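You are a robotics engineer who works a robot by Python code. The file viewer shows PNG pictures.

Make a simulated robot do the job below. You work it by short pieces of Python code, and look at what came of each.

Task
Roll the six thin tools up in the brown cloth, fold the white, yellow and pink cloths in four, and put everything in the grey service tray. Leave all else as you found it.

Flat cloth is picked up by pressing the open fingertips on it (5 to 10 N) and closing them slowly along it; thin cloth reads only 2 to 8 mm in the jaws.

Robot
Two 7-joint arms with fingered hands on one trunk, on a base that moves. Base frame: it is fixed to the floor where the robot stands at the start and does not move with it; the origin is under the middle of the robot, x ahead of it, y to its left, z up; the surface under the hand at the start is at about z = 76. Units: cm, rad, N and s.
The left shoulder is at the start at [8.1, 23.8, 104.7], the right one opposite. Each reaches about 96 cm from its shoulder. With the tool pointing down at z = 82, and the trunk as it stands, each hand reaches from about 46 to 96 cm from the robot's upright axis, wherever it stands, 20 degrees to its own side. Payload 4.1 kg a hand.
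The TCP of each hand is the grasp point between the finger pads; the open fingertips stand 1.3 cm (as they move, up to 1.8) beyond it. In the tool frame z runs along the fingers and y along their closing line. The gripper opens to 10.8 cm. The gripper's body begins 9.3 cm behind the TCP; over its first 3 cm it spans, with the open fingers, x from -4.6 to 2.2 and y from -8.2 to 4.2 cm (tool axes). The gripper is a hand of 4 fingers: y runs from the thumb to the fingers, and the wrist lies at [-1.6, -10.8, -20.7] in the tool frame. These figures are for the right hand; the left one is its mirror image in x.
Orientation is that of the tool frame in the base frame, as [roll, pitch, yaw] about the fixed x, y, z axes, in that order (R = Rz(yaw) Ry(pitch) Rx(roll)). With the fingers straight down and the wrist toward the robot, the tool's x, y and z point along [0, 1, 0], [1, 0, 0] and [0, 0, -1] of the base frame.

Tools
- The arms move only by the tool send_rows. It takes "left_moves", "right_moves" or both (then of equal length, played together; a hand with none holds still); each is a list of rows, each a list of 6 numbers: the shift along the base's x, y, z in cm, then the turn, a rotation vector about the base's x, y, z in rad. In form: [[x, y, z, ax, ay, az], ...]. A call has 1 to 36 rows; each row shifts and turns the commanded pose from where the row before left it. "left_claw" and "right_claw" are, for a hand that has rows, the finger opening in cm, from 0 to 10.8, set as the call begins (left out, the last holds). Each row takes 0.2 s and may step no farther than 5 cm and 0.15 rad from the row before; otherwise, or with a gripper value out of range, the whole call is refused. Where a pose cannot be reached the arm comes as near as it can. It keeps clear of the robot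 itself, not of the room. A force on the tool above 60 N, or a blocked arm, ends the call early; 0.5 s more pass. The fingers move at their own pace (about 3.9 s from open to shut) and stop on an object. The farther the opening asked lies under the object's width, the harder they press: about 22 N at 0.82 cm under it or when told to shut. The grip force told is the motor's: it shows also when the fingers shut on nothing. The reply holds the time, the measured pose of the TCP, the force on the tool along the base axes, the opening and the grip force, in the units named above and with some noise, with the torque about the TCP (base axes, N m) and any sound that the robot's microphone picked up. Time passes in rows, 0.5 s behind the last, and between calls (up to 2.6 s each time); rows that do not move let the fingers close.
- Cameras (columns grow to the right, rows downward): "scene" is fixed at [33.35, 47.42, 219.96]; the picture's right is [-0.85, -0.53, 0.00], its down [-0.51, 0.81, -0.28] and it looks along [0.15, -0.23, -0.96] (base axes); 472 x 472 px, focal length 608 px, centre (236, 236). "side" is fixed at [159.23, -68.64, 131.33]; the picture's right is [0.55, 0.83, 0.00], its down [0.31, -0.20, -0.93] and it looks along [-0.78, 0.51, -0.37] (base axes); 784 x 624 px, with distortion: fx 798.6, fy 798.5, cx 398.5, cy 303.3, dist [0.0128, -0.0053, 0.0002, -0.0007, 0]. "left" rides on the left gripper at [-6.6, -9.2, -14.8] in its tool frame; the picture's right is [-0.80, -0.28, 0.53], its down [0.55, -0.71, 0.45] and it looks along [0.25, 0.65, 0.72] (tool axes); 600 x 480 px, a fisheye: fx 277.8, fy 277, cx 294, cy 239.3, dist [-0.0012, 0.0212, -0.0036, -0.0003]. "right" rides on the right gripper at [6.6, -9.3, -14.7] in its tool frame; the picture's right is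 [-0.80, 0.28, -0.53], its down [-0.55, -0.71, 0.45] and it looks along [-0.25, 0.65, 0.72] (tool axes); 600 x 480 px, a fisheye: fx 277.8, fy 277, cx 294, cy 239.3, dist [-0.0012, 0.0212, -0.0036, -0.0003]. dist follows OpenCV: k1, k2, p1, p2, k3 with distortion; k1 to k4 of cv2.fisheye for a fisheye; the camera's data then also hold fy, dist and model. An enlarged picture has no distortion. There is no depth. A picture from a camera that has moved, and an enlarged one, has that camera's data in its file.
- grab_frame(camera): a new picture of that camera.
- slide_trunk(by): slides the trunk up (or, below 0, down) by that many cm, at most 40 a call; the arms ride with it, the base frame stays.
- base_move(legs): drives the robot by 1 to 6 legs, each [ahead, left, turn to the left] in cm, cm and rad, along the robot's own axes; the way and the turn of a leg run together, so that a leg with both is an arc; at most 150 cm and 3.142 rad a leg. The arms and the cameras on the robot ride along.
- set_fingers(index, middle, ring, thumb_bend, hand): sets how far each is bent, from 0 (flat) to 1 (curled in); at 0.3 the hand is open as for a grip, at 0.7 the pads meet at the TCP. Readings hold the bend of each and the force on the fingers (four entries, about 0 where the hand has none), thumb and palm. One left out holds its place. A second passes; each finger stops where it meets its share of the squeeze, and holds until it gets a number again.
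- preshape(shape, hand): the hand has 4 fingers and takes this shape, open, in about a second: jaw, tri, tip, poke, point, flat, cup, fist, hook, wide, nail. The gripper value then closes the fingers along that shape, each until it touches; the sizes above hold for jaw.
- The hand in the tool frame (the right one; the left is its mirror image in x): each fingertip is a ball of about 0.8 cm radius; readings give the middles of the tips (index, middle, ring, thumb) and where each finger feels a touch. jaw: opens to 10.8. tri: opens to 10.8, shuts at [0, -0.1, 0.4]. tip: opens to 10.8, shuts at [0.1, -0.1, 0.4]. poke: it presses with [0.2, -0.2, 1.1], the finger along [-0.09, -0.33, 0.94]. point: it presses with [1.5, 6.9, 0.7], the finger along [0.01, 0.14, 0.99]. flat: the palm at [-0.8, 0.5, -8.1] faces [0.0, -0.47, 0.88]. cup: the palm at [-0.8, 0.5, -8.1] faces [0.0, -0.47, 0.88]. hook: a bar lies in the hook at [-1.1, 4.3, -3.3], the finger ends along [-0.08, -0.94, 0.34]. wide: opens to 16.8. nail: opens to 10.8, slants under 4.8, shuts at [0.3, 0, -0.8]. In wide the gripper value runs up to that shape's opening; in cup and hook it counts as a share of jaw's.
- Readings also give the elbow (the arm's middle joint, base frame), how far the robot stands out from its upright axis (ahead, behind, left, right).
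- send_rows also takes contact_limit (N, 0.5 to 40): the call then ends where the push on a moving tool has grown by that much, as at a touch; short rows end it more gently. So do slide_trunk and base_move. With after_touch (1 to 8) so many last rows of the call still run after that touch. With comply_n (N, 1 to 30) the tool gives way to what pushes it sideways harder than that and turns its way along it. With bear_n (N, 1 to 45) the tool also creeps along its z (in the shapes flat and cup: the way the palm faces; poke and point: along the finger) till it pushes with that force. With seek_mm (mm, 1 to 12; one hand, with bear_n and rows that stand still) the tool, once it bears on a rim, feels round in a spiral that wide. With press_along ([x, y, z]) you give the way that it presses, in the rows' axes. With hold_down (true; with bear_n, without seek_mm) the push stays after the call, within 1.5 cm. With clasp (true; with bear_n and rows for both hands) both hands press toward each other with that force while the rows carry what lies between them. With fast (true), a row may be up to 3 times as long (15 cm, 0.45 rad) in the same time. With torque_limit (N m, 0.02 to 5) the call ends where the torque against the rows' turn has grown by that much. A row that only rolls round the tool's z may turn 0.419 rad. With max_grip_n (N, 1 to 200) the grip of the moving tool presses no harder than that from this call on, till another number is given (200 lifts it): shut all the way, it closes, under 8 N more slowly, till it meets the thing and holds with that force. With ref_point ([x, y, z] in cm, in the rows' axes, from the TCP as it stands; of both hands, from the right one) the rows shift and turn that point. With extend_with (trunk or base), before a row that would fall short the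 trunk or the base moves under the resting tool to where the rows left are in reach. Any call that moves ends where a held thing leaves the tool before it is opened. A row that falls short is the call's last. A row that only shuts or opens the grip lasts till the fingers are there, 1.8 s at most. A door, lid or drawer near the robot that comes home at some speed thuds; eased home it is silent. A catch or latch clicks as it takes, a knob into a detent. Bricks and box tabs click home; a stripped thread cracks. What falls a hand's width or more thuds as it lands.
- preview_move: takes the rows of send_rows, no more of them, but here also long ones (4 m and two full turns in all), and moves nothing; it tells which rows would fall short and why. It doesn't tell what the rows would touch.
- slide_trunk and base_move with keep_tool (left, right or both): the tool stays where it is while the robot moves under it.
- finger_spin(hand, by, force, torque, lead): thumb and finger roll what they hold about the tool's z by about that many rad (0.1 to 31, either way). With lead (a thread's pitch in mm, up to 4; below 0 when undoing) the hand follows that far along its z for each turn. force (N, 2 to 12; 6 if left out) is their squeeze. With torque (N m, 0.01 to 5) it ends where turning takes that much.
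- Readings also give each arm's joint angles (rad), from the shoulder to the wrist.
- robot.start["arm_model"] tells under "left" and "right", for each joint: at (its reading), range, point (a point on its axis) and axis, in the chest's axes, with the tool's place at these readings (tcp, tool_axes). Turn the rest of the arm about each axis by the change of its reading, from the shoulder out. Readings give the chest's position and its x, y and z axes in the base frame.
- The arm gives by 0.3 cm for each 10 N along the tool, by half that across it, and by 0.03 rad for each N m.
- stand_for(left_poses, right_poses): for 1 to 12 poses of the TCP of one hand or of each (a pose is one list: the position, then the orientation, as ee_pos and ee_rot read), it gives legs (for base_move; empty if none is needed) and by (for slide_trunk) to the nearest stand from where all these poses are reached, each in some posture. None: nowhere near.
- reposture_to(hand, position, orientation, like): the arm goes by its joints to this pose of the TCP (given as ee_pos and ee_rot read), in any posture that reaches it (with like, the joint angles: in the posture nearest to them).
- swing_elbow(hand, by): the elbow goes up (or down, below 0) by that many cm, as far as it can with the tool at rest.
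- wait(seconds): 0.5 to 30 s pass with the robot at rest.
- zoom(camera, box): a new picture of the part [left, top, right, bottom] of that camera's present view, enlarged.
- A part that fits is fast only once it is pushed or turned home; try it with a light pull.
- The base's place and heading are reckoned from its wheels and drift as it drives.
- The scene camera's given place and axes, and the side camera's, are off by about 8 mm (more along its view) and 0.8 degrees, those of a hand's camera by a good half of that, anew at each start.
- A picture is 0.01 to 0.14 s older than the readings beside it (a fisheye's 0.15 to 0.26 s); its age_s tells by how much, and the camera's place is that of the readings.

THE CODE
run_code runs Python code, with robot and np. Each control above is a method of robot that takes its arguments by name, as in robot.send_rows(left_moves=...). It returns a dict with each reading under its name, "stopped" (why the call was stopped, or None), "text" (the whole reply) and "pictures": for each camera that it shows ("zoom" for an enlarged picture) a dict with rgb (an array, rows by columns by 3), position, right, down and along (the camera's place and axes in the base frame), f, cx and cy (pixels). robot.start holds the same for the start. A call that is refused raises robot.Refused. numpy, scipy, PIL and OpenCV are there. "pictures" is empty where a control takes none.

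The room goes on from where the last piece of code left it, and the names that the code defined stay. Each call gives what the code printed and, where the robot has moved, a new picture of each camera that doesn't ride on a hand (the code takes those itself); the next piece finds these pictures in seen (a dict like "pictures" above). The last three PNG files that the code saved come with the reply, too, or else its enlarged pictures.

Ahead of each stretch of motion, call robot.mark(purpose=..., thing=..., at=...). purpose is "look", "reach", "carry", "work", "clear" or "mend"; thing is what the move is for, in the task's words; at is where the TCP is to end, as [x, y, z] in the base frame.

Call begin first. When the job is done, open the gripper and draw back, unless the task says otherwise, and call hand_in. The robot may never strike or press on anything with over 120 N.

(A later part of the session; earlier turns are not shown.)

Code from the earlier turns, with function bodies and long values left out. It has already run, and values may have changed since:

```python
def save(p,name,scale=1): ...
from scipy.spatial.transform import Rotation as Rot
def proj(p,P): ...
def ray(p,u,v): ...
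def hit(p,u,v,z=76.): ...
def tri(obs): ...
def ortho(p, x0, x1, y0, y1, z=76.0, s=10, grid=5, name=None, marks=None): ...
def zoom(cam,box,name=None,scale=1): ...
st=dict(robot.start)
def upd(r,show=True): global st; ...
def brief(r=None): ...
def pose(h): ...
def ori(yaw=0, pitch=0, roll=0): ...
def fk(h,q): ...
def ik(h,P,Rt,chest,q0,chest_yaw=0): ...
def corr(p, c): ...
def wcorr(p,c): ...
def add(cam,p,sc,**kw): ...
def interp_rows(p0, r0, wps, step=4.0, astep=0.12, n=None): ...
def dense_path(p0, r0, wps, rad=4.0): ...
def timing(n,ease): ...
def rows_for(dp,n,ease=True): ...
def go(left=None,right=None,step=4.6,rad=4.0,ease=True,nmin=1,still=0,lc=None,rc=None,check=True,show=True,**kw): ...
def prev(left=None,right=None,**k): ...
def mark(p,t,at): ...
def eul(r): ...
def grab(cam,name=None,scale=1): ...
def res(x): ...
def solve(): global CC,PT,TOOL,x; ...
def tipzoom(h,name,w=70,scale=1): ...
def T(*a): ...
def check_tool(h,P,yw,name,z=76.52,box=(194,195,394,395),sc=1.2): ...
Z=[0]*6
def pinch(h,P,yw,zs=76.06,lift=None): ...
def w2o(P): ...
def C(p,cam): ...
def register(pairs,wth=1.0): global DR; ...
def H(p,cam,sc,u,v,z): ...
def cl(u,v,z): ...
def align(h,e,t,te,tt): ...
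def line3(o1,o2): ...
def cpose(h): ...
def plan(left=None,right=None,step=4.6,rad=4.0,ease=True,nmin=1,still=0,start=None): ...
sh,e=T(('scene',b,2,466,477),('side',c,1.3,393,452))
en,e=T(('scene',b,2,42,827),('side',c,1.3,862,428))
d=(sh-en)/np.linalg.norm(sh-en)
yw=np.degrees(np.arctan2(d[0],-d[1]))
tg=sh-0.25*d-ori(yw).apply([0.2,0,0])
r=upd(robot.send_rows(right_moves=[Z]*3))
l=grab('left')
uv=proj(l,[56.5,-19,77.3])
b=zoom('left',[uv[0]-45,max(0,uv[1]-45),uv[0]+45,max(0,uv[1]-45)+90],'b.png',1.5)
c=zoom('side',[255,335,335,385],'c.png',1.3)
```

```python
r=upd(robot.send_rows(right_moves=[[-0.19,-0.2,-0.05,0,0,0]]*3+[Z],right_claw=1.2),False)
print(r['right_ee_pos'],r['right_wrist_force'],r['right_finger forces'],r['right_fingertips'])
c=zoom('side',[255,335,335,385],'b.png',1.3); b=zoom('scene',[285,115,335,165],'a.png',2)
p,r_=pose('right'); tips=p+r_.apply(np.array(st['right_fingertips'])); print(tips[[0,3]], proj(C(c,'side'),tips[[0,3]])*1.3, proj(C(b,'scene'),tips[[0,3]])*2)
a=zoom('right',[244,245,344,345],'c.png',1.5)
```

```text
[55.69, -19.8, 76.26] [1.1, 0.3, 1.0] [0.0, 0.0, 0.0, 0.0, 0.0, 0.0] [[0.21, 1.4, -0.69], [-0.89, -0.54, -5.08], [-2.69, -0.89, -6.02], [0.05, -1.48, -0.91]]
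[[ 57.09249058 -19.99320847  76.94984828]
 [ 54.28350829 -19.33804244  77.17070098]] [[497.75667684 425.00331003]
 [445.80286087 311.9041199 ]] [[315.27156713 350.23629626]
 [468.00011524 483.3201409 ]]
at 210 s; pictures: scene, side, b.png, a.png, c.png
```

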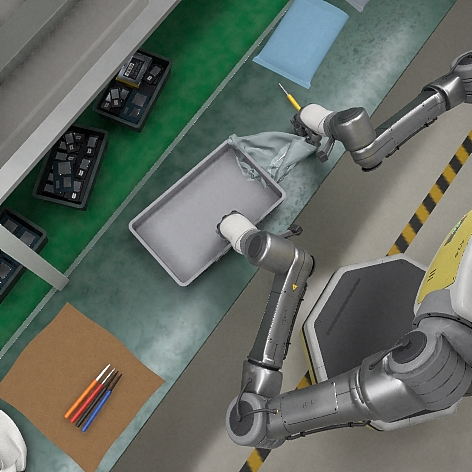

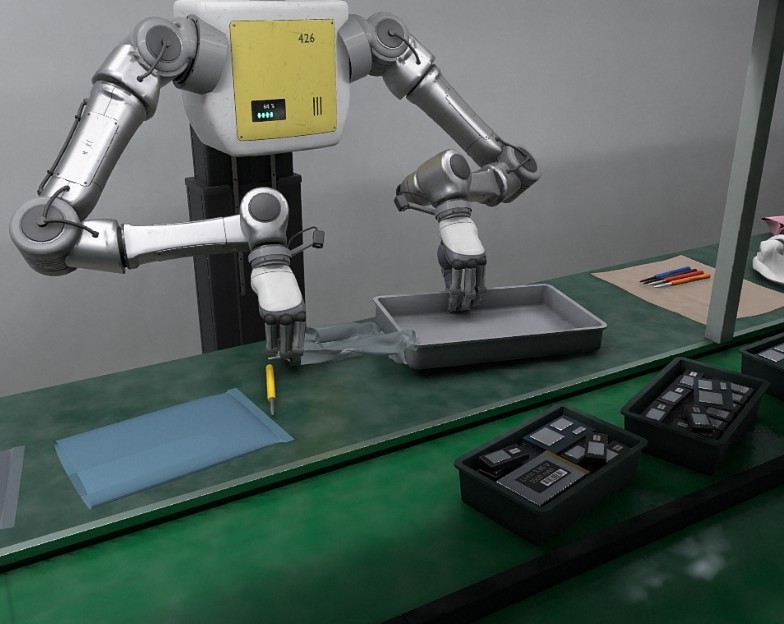

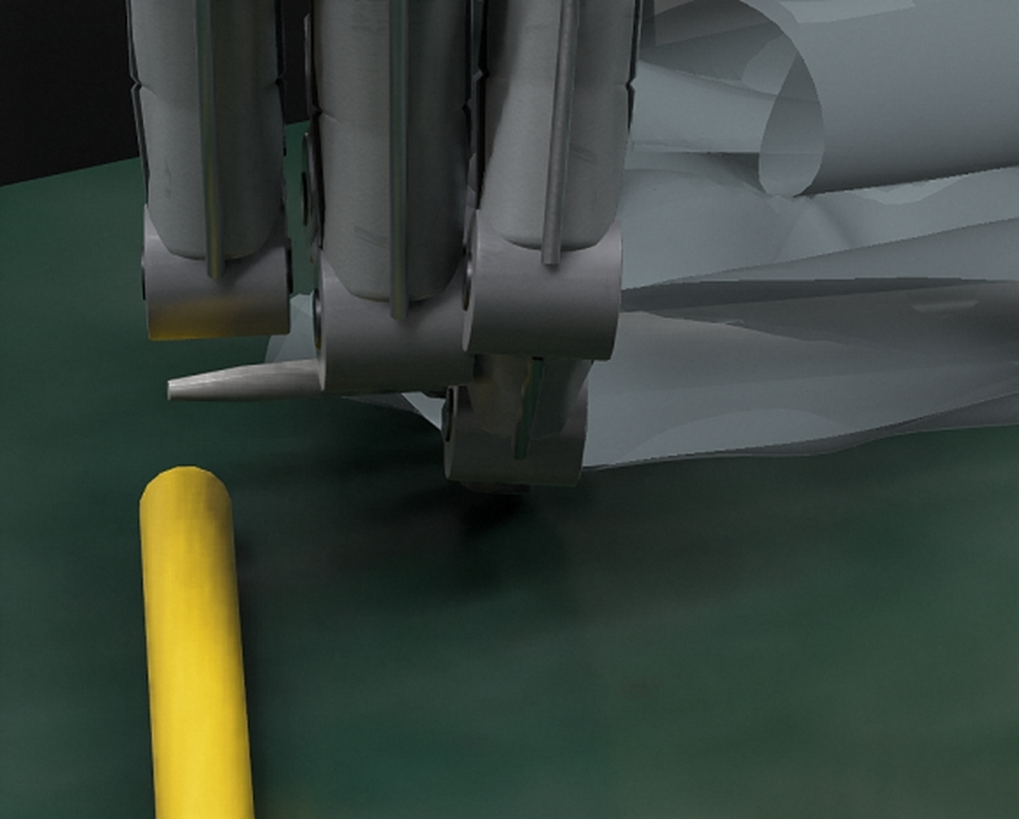

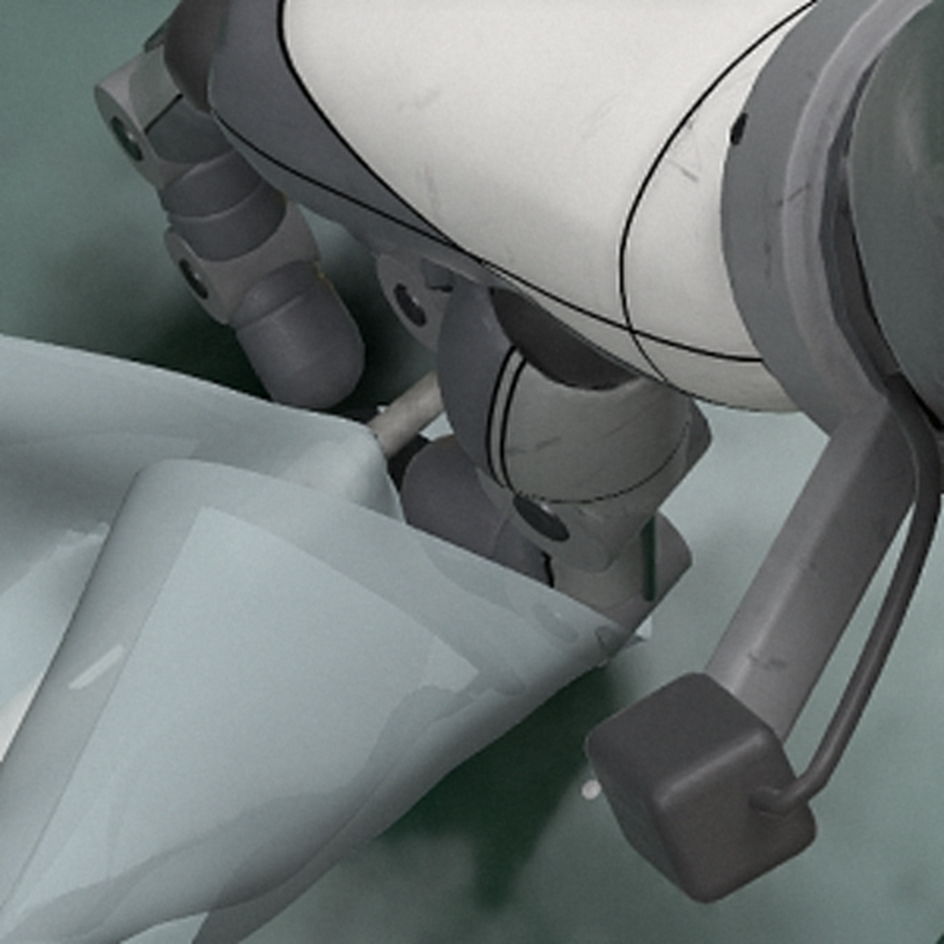

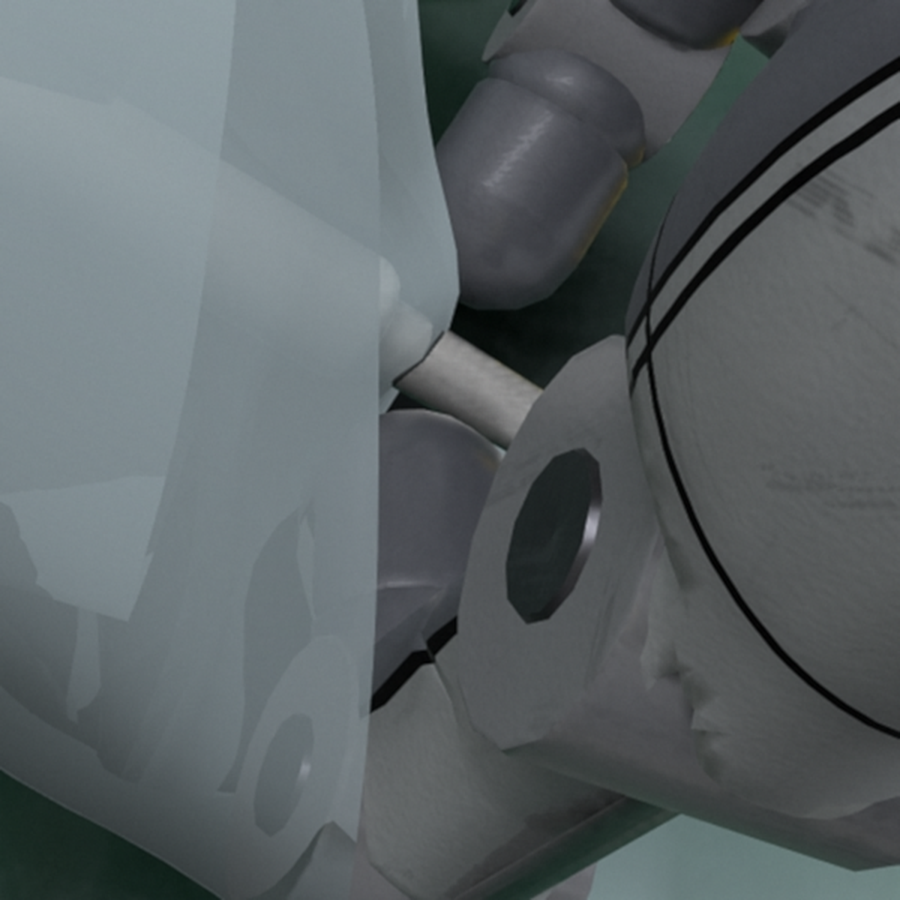

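```python
r=upd(robot.send_rows(right_moves=[[0,0,0.1,0,0,0]]*2+[Z]*5,right_claw=0,max_grip_n=12))
print(r['right_finger forces'],r['right_fingertips'])
c=zoom('side',[255,335,335,385],'b.png',1.3); b=zoom('scene',[285,115,335,165],'a.png',2); a=zoom('right',[244,245,344,345],'c.png',1.5)
```

```text
t=214.9 stopped=None
 L p=[55.19, 12.46, 78.83] r=[-3.138, 0.002, 1.313] F=[0.4, 1.3, 0.5] gap=0.0 g=14.7 elb=[28.9, 46.1, 93.5]
 R p=[55.69, -19.85, 76.39] r=[3.142, -0.004, 1.286] F=[0.4, 0.0, -0.3] gap=0.39 g=12.4 elb=[27.4, -47.4, 93.9]
[9.2, 0.0, 0.1, 0.1, 7.0, 0.0] [[0.54, 0.73, -0.94], [-0.99, -0.28, -6.27], [-2.72, -0.42, -7.12], [0.2, -0.87, -0.9]]
at 216 s; pictures: scene, side, b.png, a.png, c.png
```

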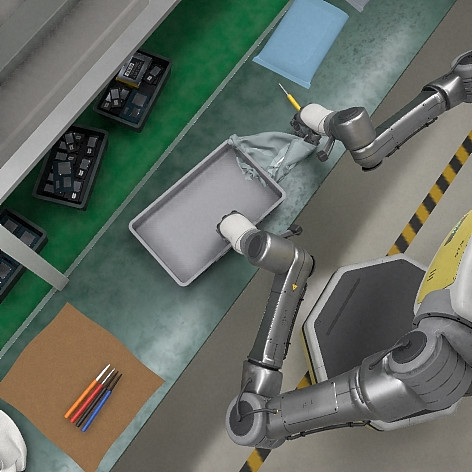

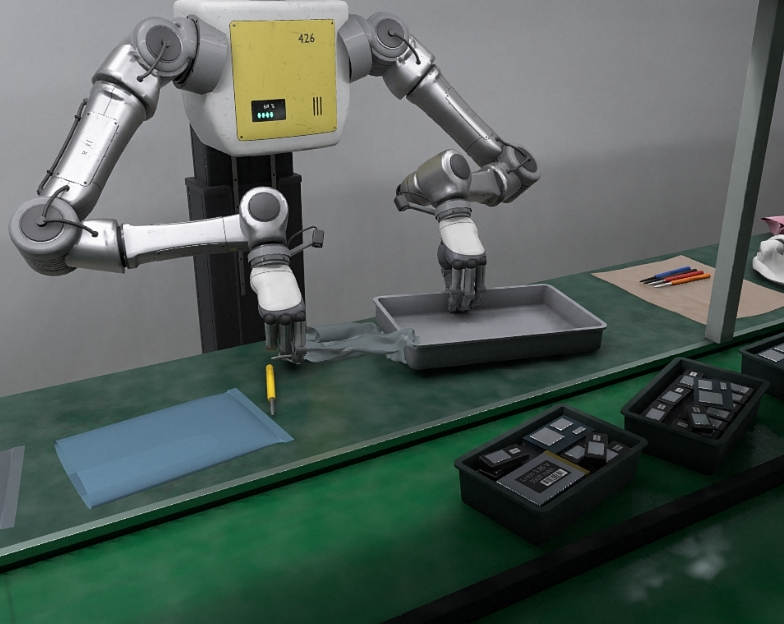

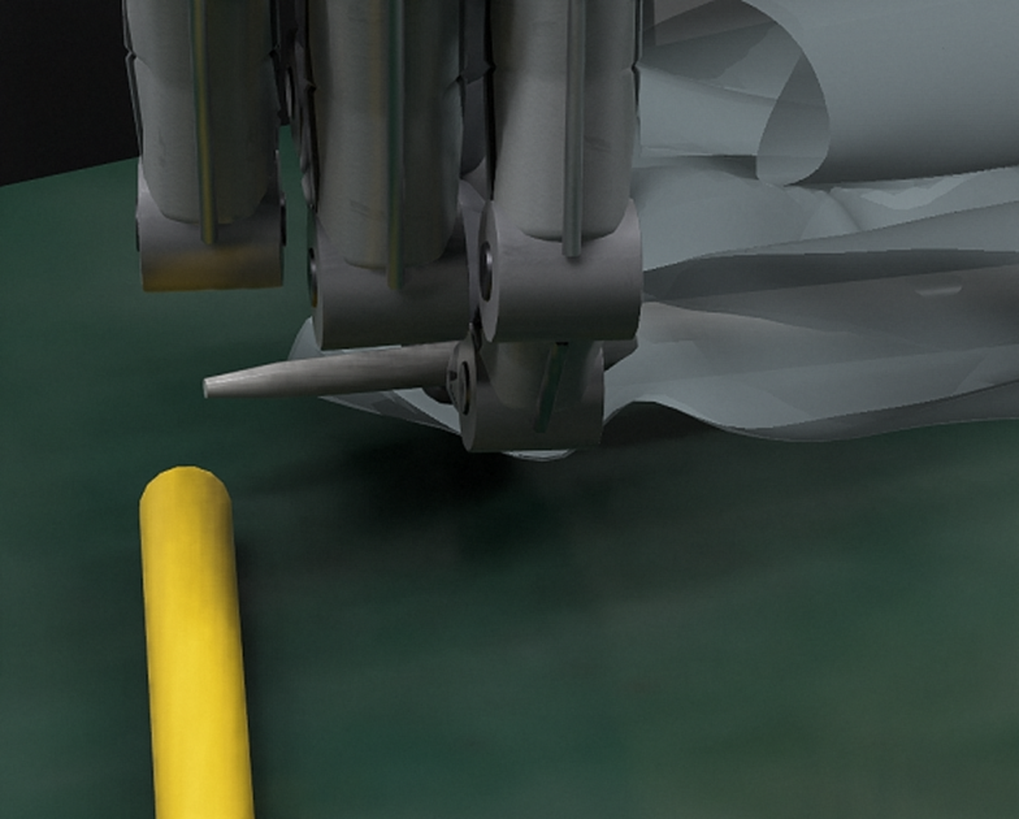

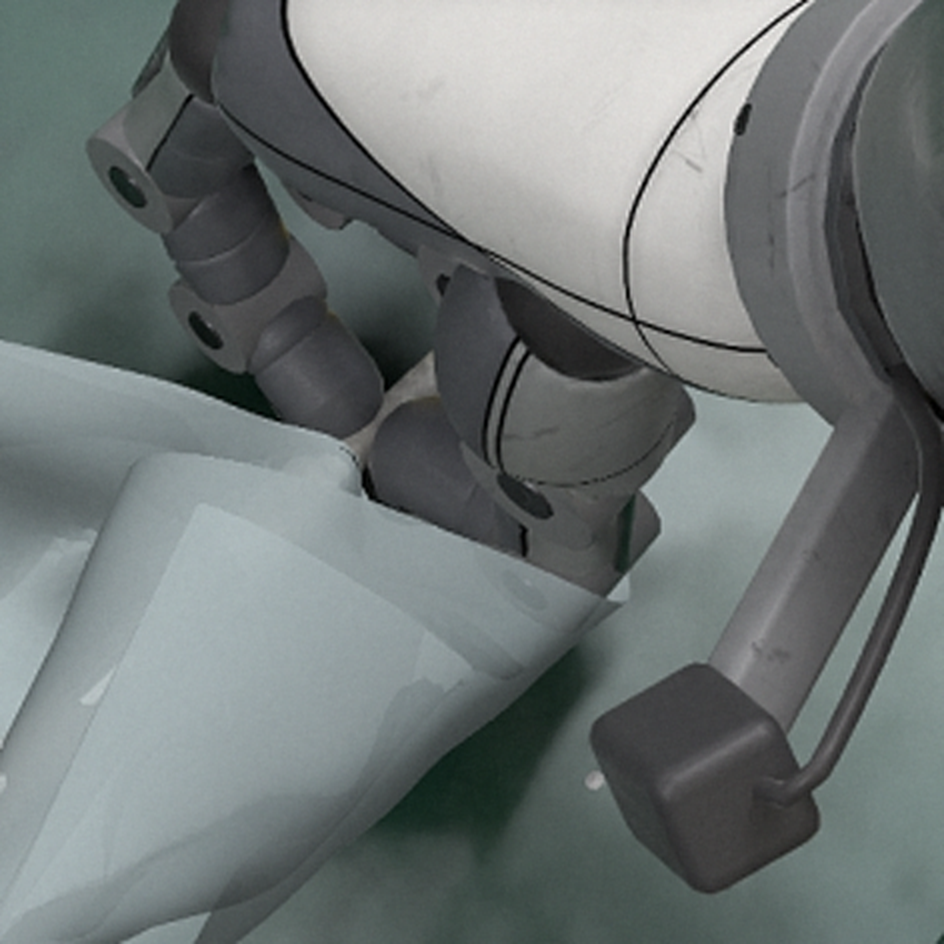

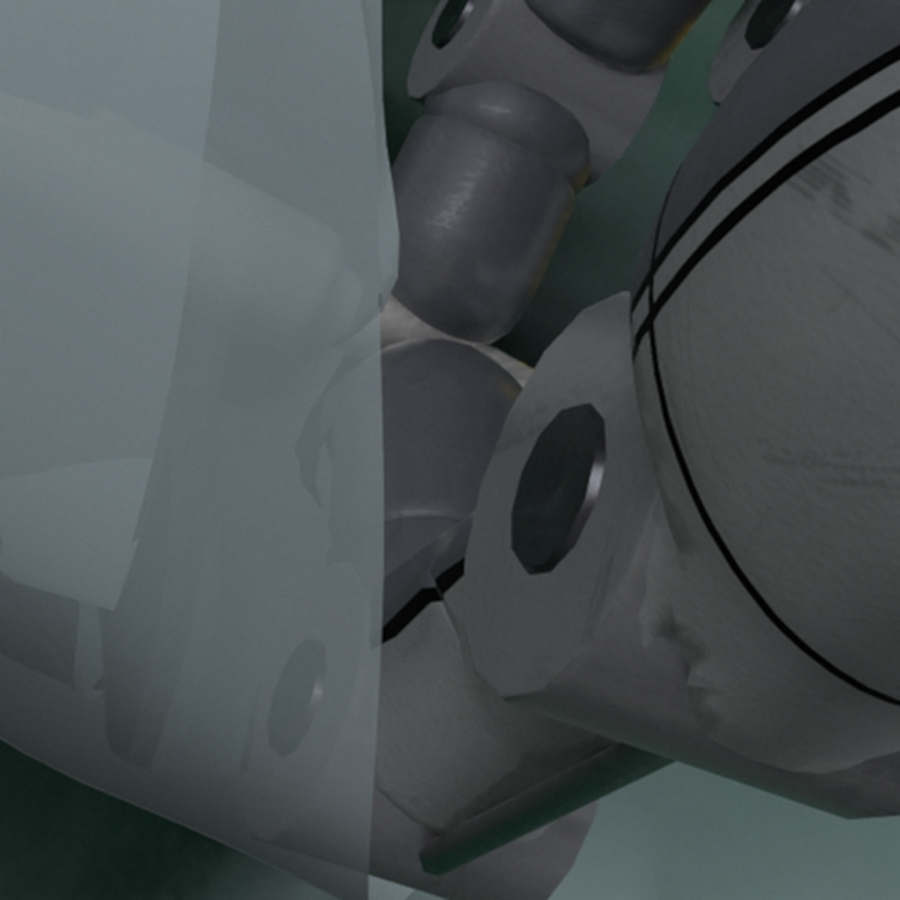

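```python
def tray_hand(f):
    # left hand pose when the tray is the share f of the way home
    c0=np.array([65.2,11.5]);c1=np.array([68.2,16.7]);a=11.7*f
    Rm=Rot.from_euler('z',a,degrees=True); c=c0+(c1-c0)*f
    P=np.r_[c,0]+Rm.apply(np.r_[np.array([55.19,12.46])-c0,0]); P[2]=78.9
    return P,ori(-14.7+a)
mark('mend','grey service tray and silver thin tool',tray_hand(1)[0])
p,_=pose('right')
r=go(left=[tray_hand(0.55)],right=[(p+[0,0,2.0],ori(-20))],step=0.5,contact_limit=12,still=2)
print(r['left_finger forces'],r['right_finger forces'],r['right_fingertips'])
c=zoom('side',[245,290,445,410],'b.png',1.3); b=zoom('scene',[205,100,345,240],'a.png',2); a=zoom('right',[124,125,384,385],'c.png',1.5)
```

```text
t=218.1 stopped=None
 L p=[56.8, 14.18, 78.86] r=[-3.14, -0.002, 1.422] F=[-0.9, -0.6, 0.4] gap=0.0 g=15.5 elb=[28.9, 45.9, 93.3]
 R p=[55.7, -19.82, 78.43] r=[3.135, 0.005, 1.22] F=[-1.0, -0.1, -0.4] gap=0.35 g=11.8 elb=[28.2, -46.6, 93.7]
[4.3, 4.8, 3.4, 0.0, 12.8, 0.0] [9.3, 0.0, 0.0, 0.0, 9.1, 0.0] [[0.62, 0.8, -0.87], [-0.99, -0.28, -6.27], [-2.72, -0.42, -7.12], [0.2, -0.87, -0.9]]
at 219 s; pictures: scene, side, b.png, a.png, c.png
```

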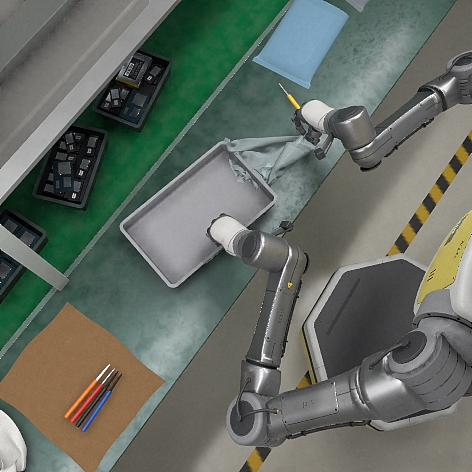

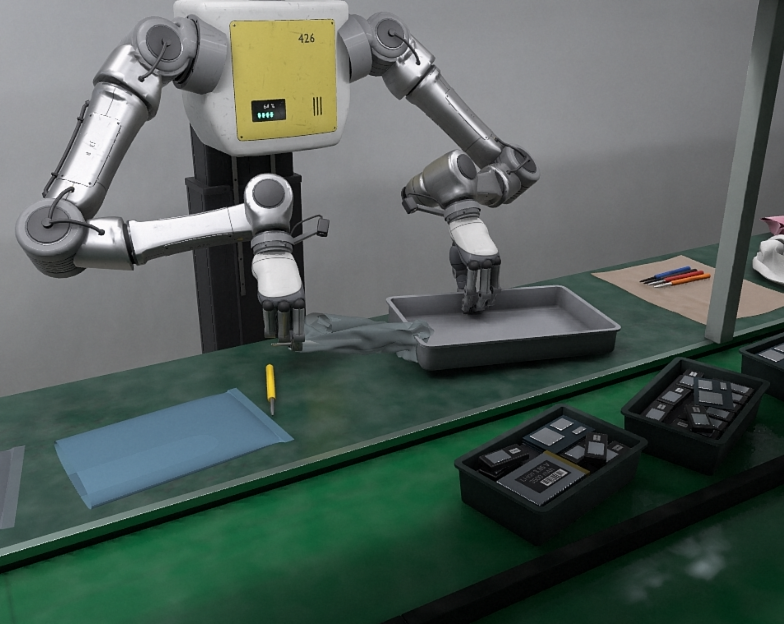

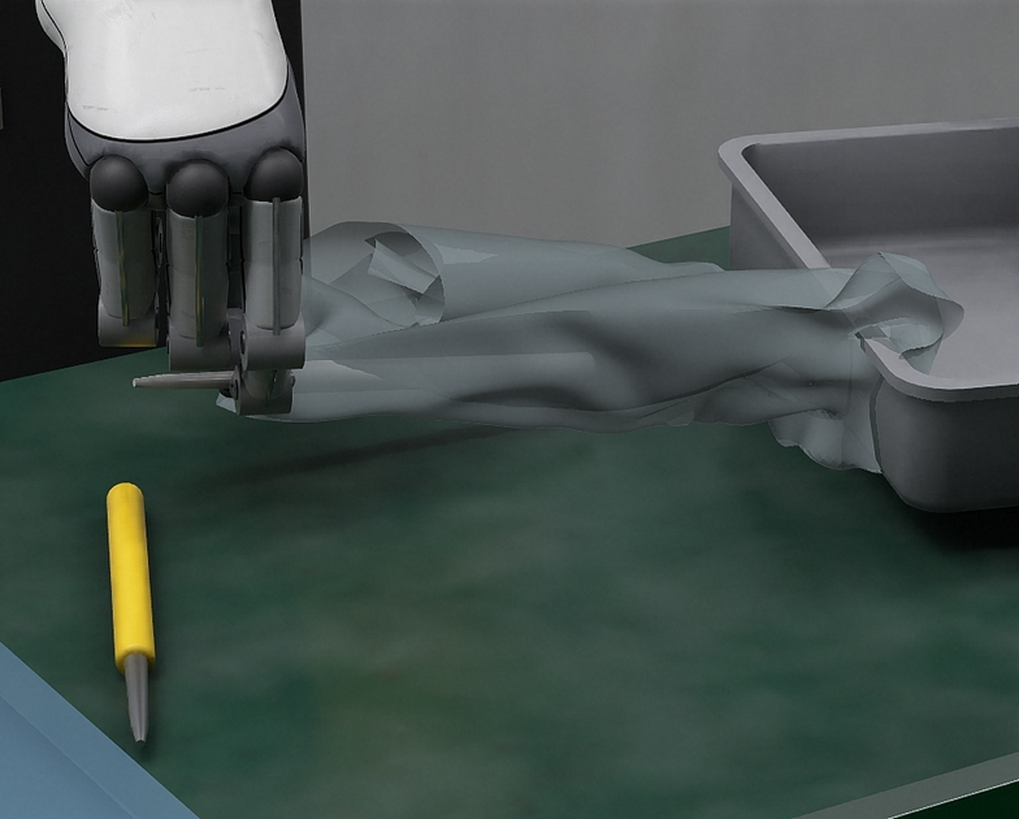

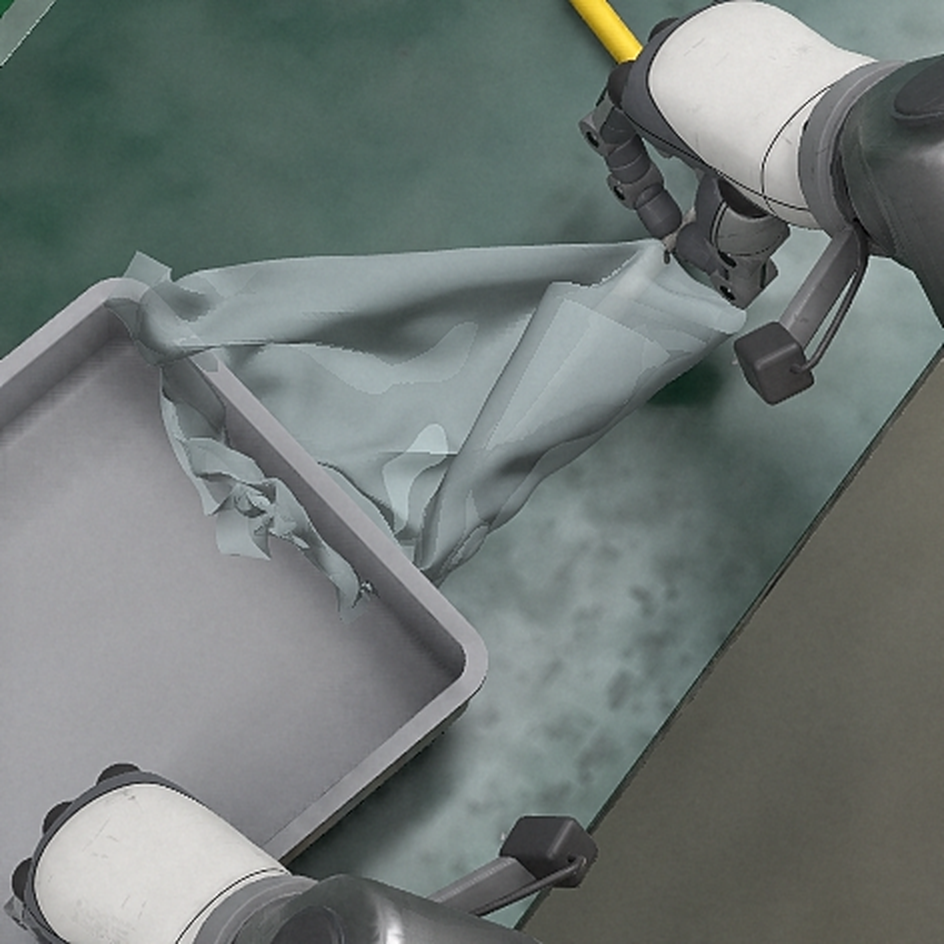

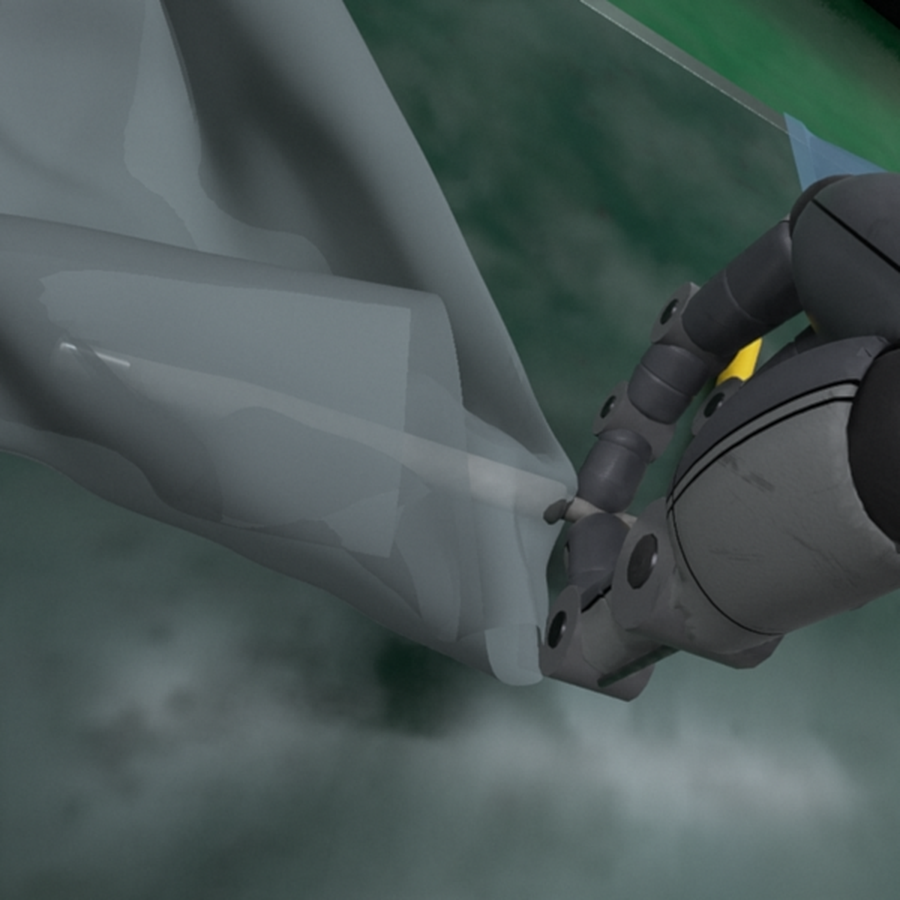

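```python
r=go(left=[tray_hand(1.0)],right=[([64.5,-16.5,78.8],ori(-24,0,24))],step=1.0,still=1)
print(r['left_finger forces'],r['right_finger forces'],r['right_fingertips'])
c=zoom('side',[275,280,495,420],'b.png',1.3); b=zoom('scene',[170,90,310,230],'a.png',2); a=grab('right','c.png',1.6)
```

```text
t=221.8 stopped=None
 L p=[58.16, 15.57, 78.85] r=[-3.14, 0.003, 1.52] F=[0.0, -1.2, 1.0] gap=0.0 g=14.9 elb=[28.8, 45.6, 93.1]
 R p=[64.5, -16.53, 78.82] r=[-3.14, -0.426, 1.153] F=[-0.5, -1.2, -1.3] gap=0.33 g=11.9 elb=[27.1, -45.5, 92.1]
[4.3, 4.8, 2.9, 0.0, 11.7, 0.0] [9.7, 0.1, 0.1, 0.0, 9.8, 0.0] [[0.56, 0.67, -0.83], [-0.99, -0.28, -6.27], [-2.72, -0.42, -7.12], [0.2, -0.87, -0.9]]
at 223 s; pictures: scene, side, b.png, a.png, c.png
```

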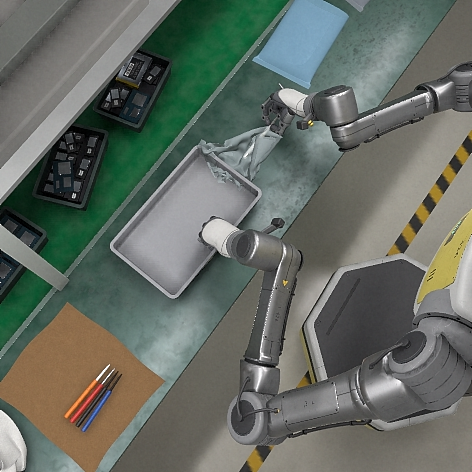

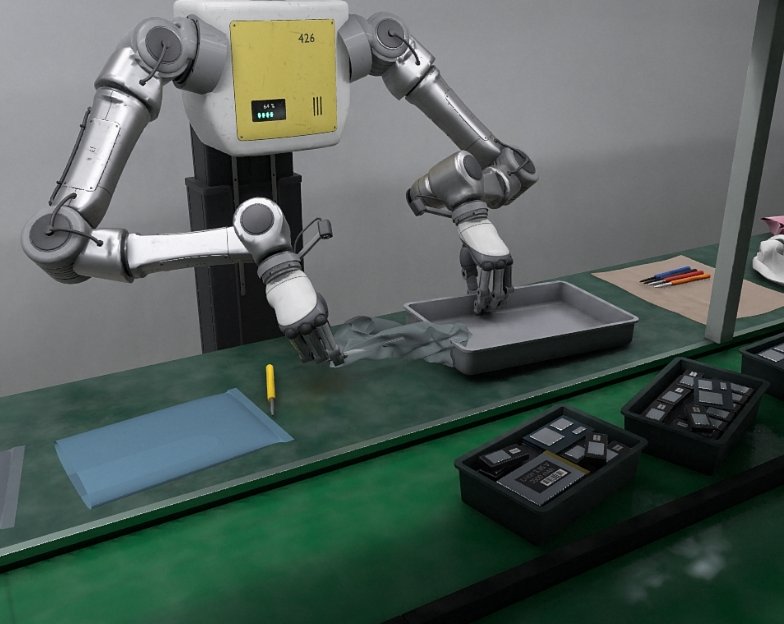

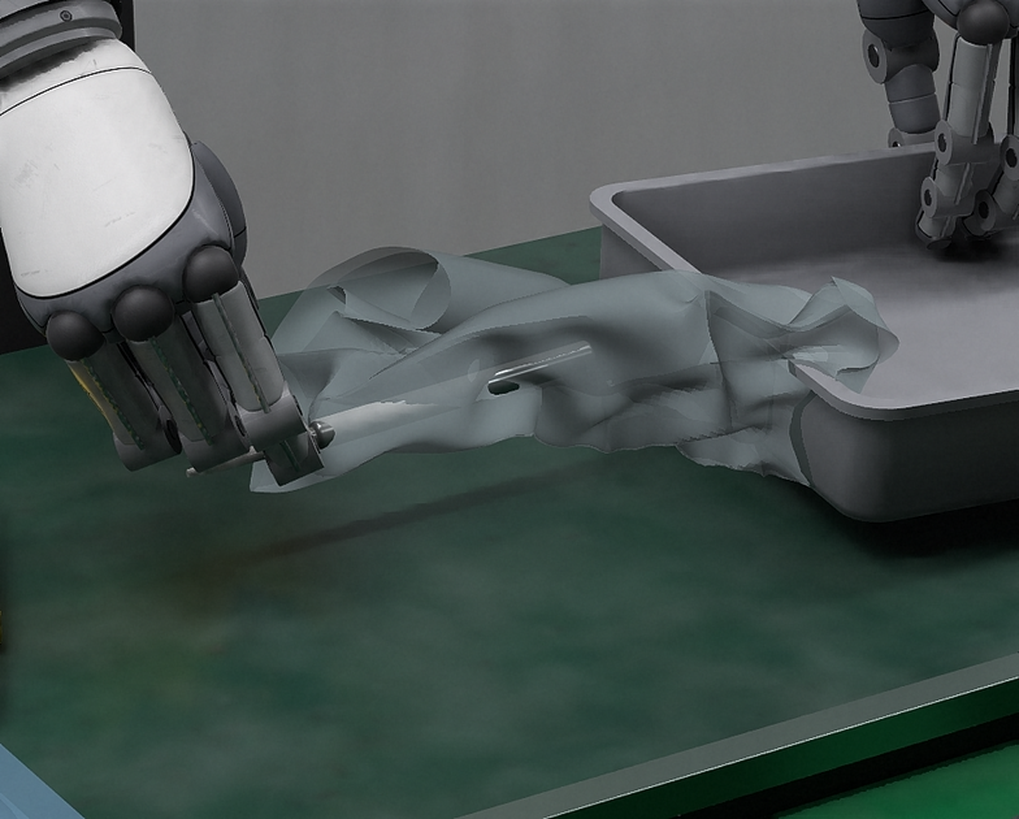

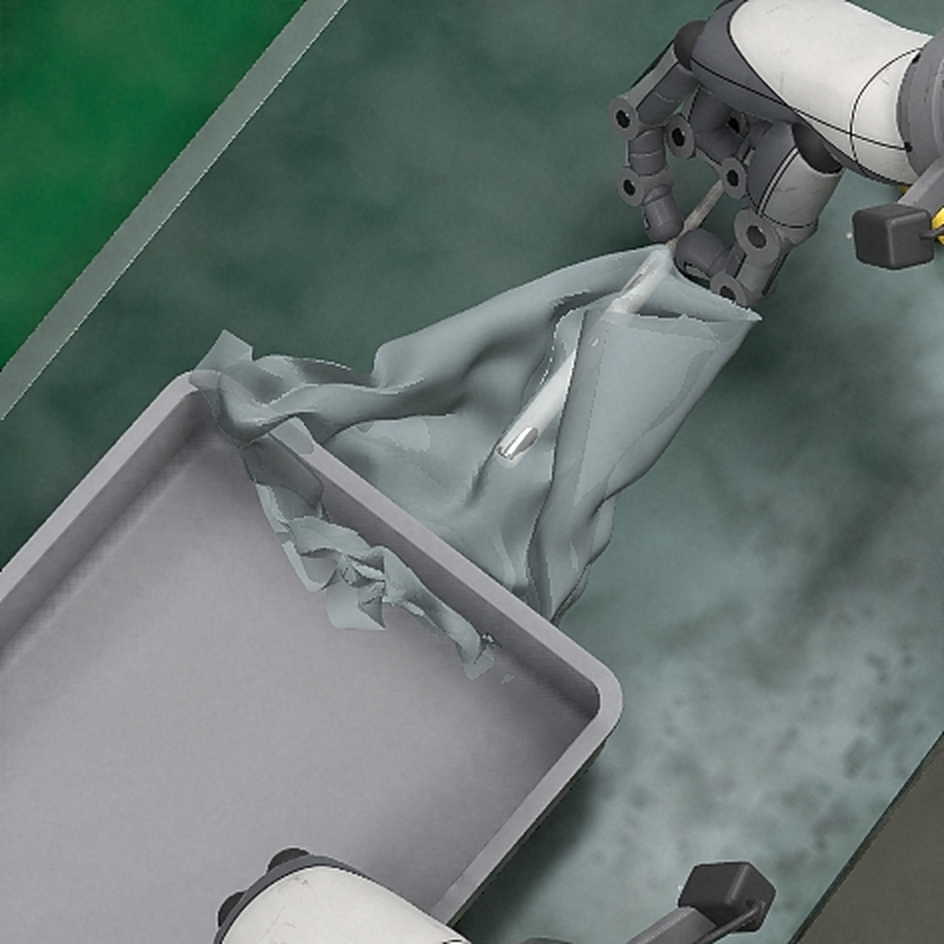

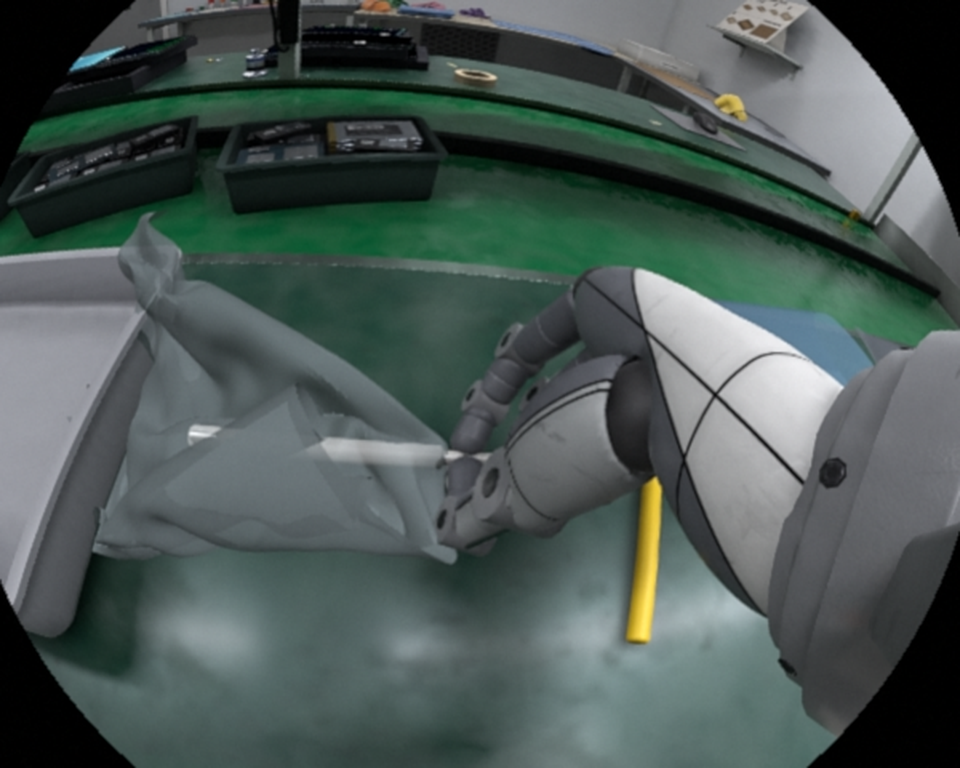

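```python
en,e=T(('scene',b,2,506,452),('side',c,1.3,590,350),('right',a,1.6,191,435)); print(en,e)
sh,e=T(('scene',b,2,662,255),('side',c,1.3,322,433),('right',a,1.6,445,455)); print(sh,e)
d=(sh-en)/np.linalg.norm(sh-en); yw=np.degrees(np.arctan2(d[0],-d[1])); print(d,yw)
g=en+3.0*d
rl=ori(-16,0,-18); rr=ori(-8,0,24)
tg=g-rl.apply([-0.2,0,-0.5])
pr,r0=pose('right'); pin=pr+r0.apply([0.38,-0.1,-0.85]); pr2=pin-rr.apply([0.38,-0.1,-0.85])
print('cams',tg+rl.apply([-6.6,-9.2,-14.8]),pr2+rr.apply([6.6,-9.3,-14.7]))
p,_=pose('left')
mark('clear','grey service tray',p+[0,0,8])
r=go(left=[(p+[0,0,0.3],None)],nmin=3,lc=3,show=False)
r=go(left=[(p+[0,0,6],None),([63,5,89],ori(-10,0,-9))],lc=8,step=3,show=False)
upd(robot.preshape(shape='nail',hand='left'),False)
mark('mend','silver thin tool',tg)
r=go(left=[(tg+[-0.5,2,6.5],rl),(tg+[0,0,3],None)],right=[(pr2,rr)],lc=1.9,step=1.6,still=2)
print(r['left_finger forces'],r['right_finger forces'])
c=zoom('side',[305,290,465,400],'b.png',1.3); b=zoom('right',[70,190,310,370],'a.png',1.5); a=zoom('left',[194,195,394,395],'c.png',1.5)
```

```text
[64.9  -5.12 80.48] [0.02 0.03 0.03]
[ 64.56 -15.35  79.82] [0.03 0.14 0.16]
[-0.0331484  -0.99737689 -0.0643469 ] -1.9035578705047609
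cams [55.49723406 -7.17947721 95.86477626] [ 55.30404516 -15.16592892  94.93371063]
t=230.4 stopped=None
 L p=[64.84, -8.02, 82.76] r=[3.14, 0.316, 1.291] F=[-0.8, 0.9, 1.6] gap=1.86 g=0.2 elb=[38.3, 30.3, 93.2]
 R p=[64.5, -16.45, 78.77] r=[-3.138, -0.419, 1.426] F=[0.5, -0.8, -0.8] gap=0.32 g=12.0 elb=[28.1, -48.6, 95.6]
[0.0, 0.0, 0.0, 0.0, 0.0, 0.0] [9.2, 0.0, 0.1, 0.0, 9.0, 0.0]
at 231 s; pictures: scene, side, b.png, a.png, c.png
```

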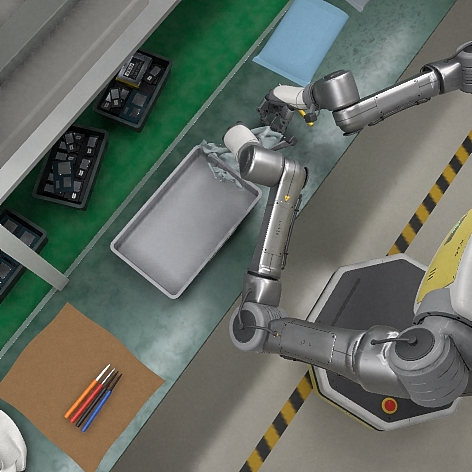

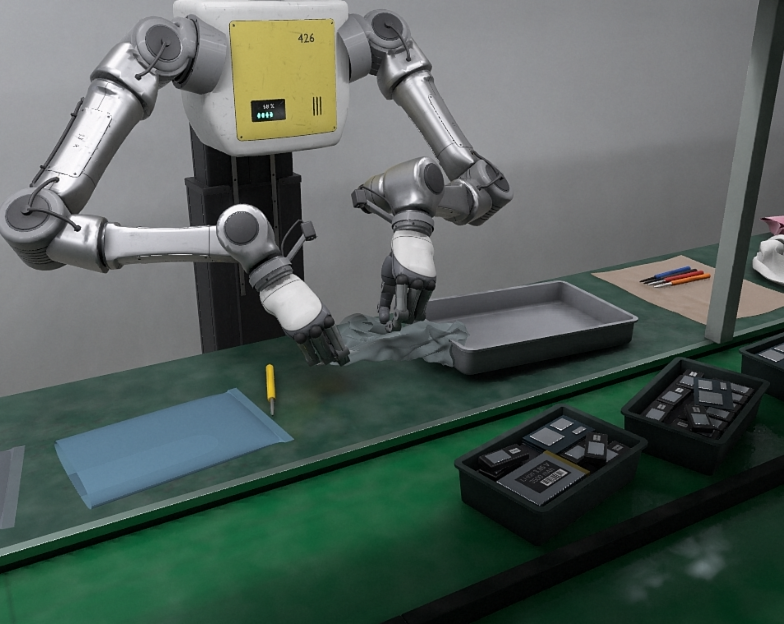

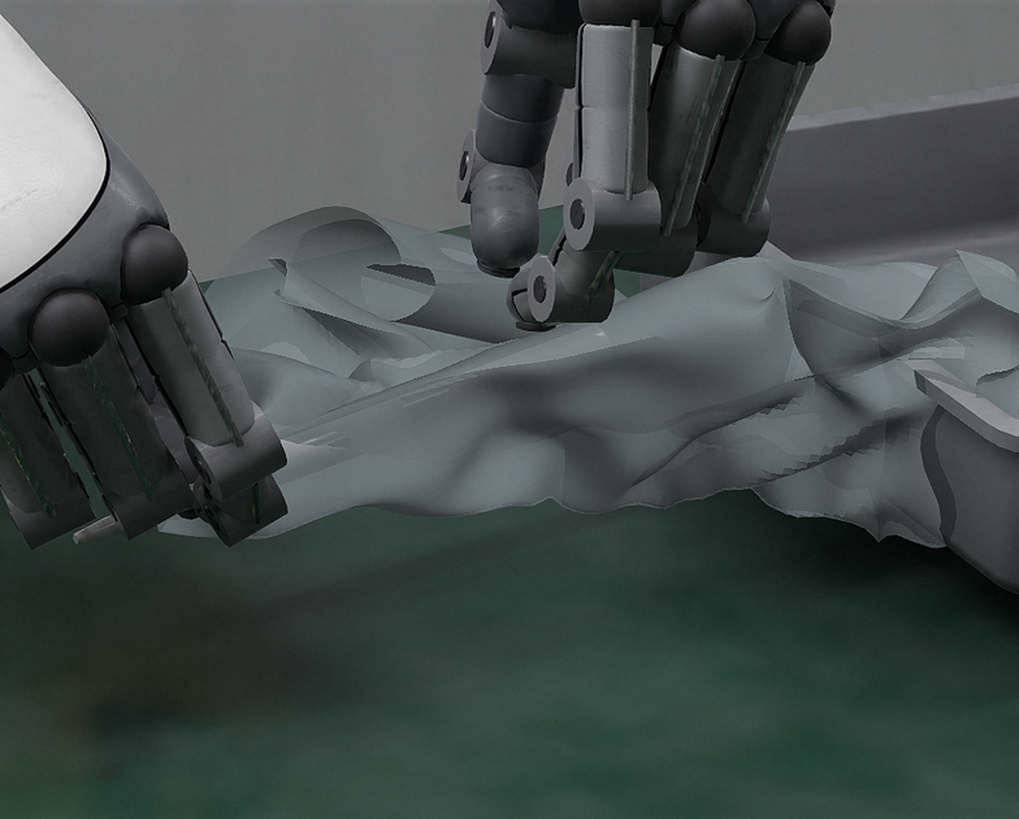

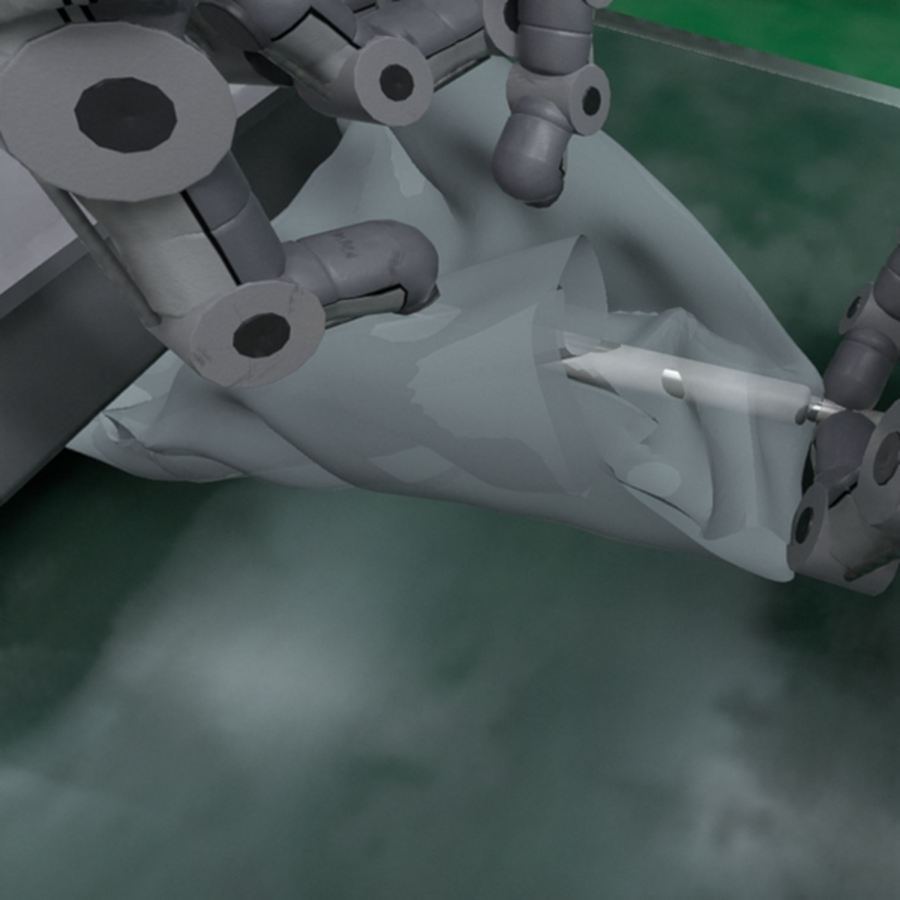

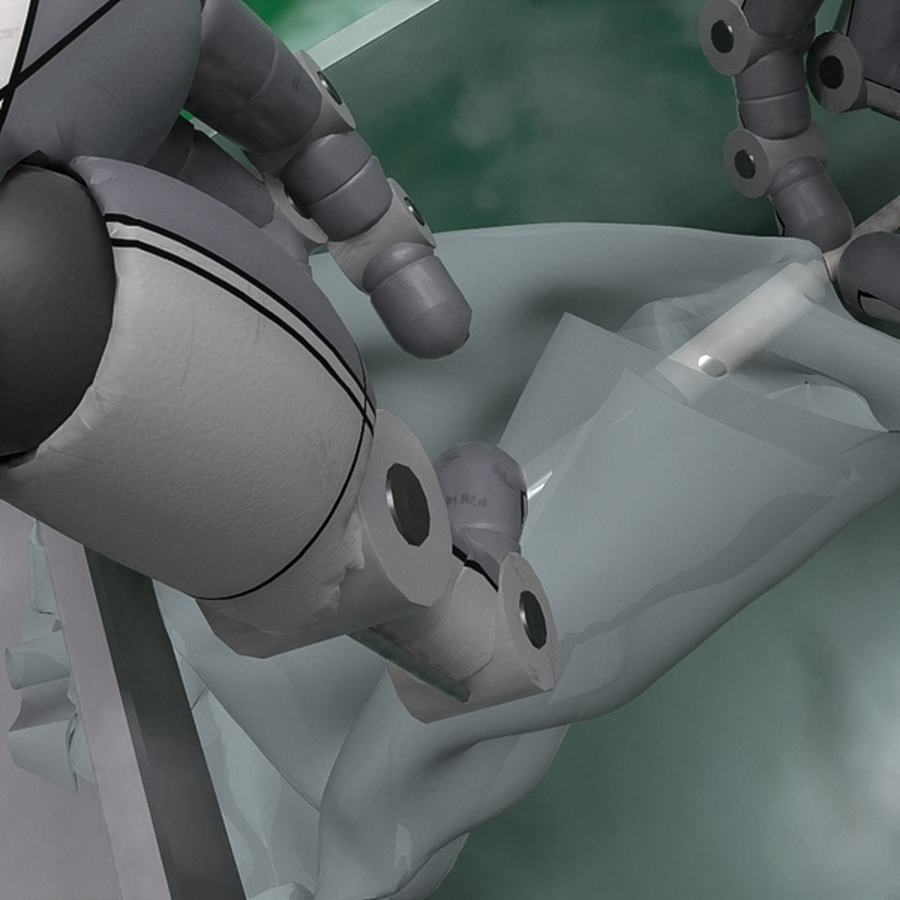

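```python
print('flap',T(('left',a,1.5,567,313),('right',b,1.5,582,236)))
sh,e=T(('left',a,1.5,815,275),('right',b,1.5,805,406)); print('sh',sh,e)
m,e=T(('left',a,1.5,712,364),('right',b,1.5,672,380)); print('spot',m,e)
X,D=line3(('left',a,1.5,(815,275),(680,382)),('right',b,1.5,(805,406),(575,358))); print(D,X+D*(-7.5-X[1])/D[1])
q=C(a,'left'); print(hit(q,502/1.5,440/1.5,82.0),hit(q,502/1.5,440/1.5,81))
q=C(b,'right'); print([hit(q,u/1.5,v/1.5,z).round(1) for u,v in((440,272),(300,320)) for z in(81,82)])
s=zoom('scene',[215,115,295,195],'a.png',2)
```

```text
flap (array([ 64.56, -10.32,  83.81]), array([0.03, 0.03]))
sh [ 64.05 -15.32  80.26] [0.03 0.03]
spot [ 63.61 -12.36  80.84] [0.03 0.03]
plane angle 7.0
[ 0.05938532 -0.99556705 -0.07293575] [63.81655051 -7.5        80.3837884 ]
[64.34099493 -8.30654926 82.        ] [64.85373994 -8.3787593  81.        ]
[array([64.9, -6.6, 81. ]), array([64.2, -7.2, 82. ]), array([62.9, -4.7, 81. ]), array([62.4, -5.4, 82. ])]
at 234 s; pictures: a.png
```

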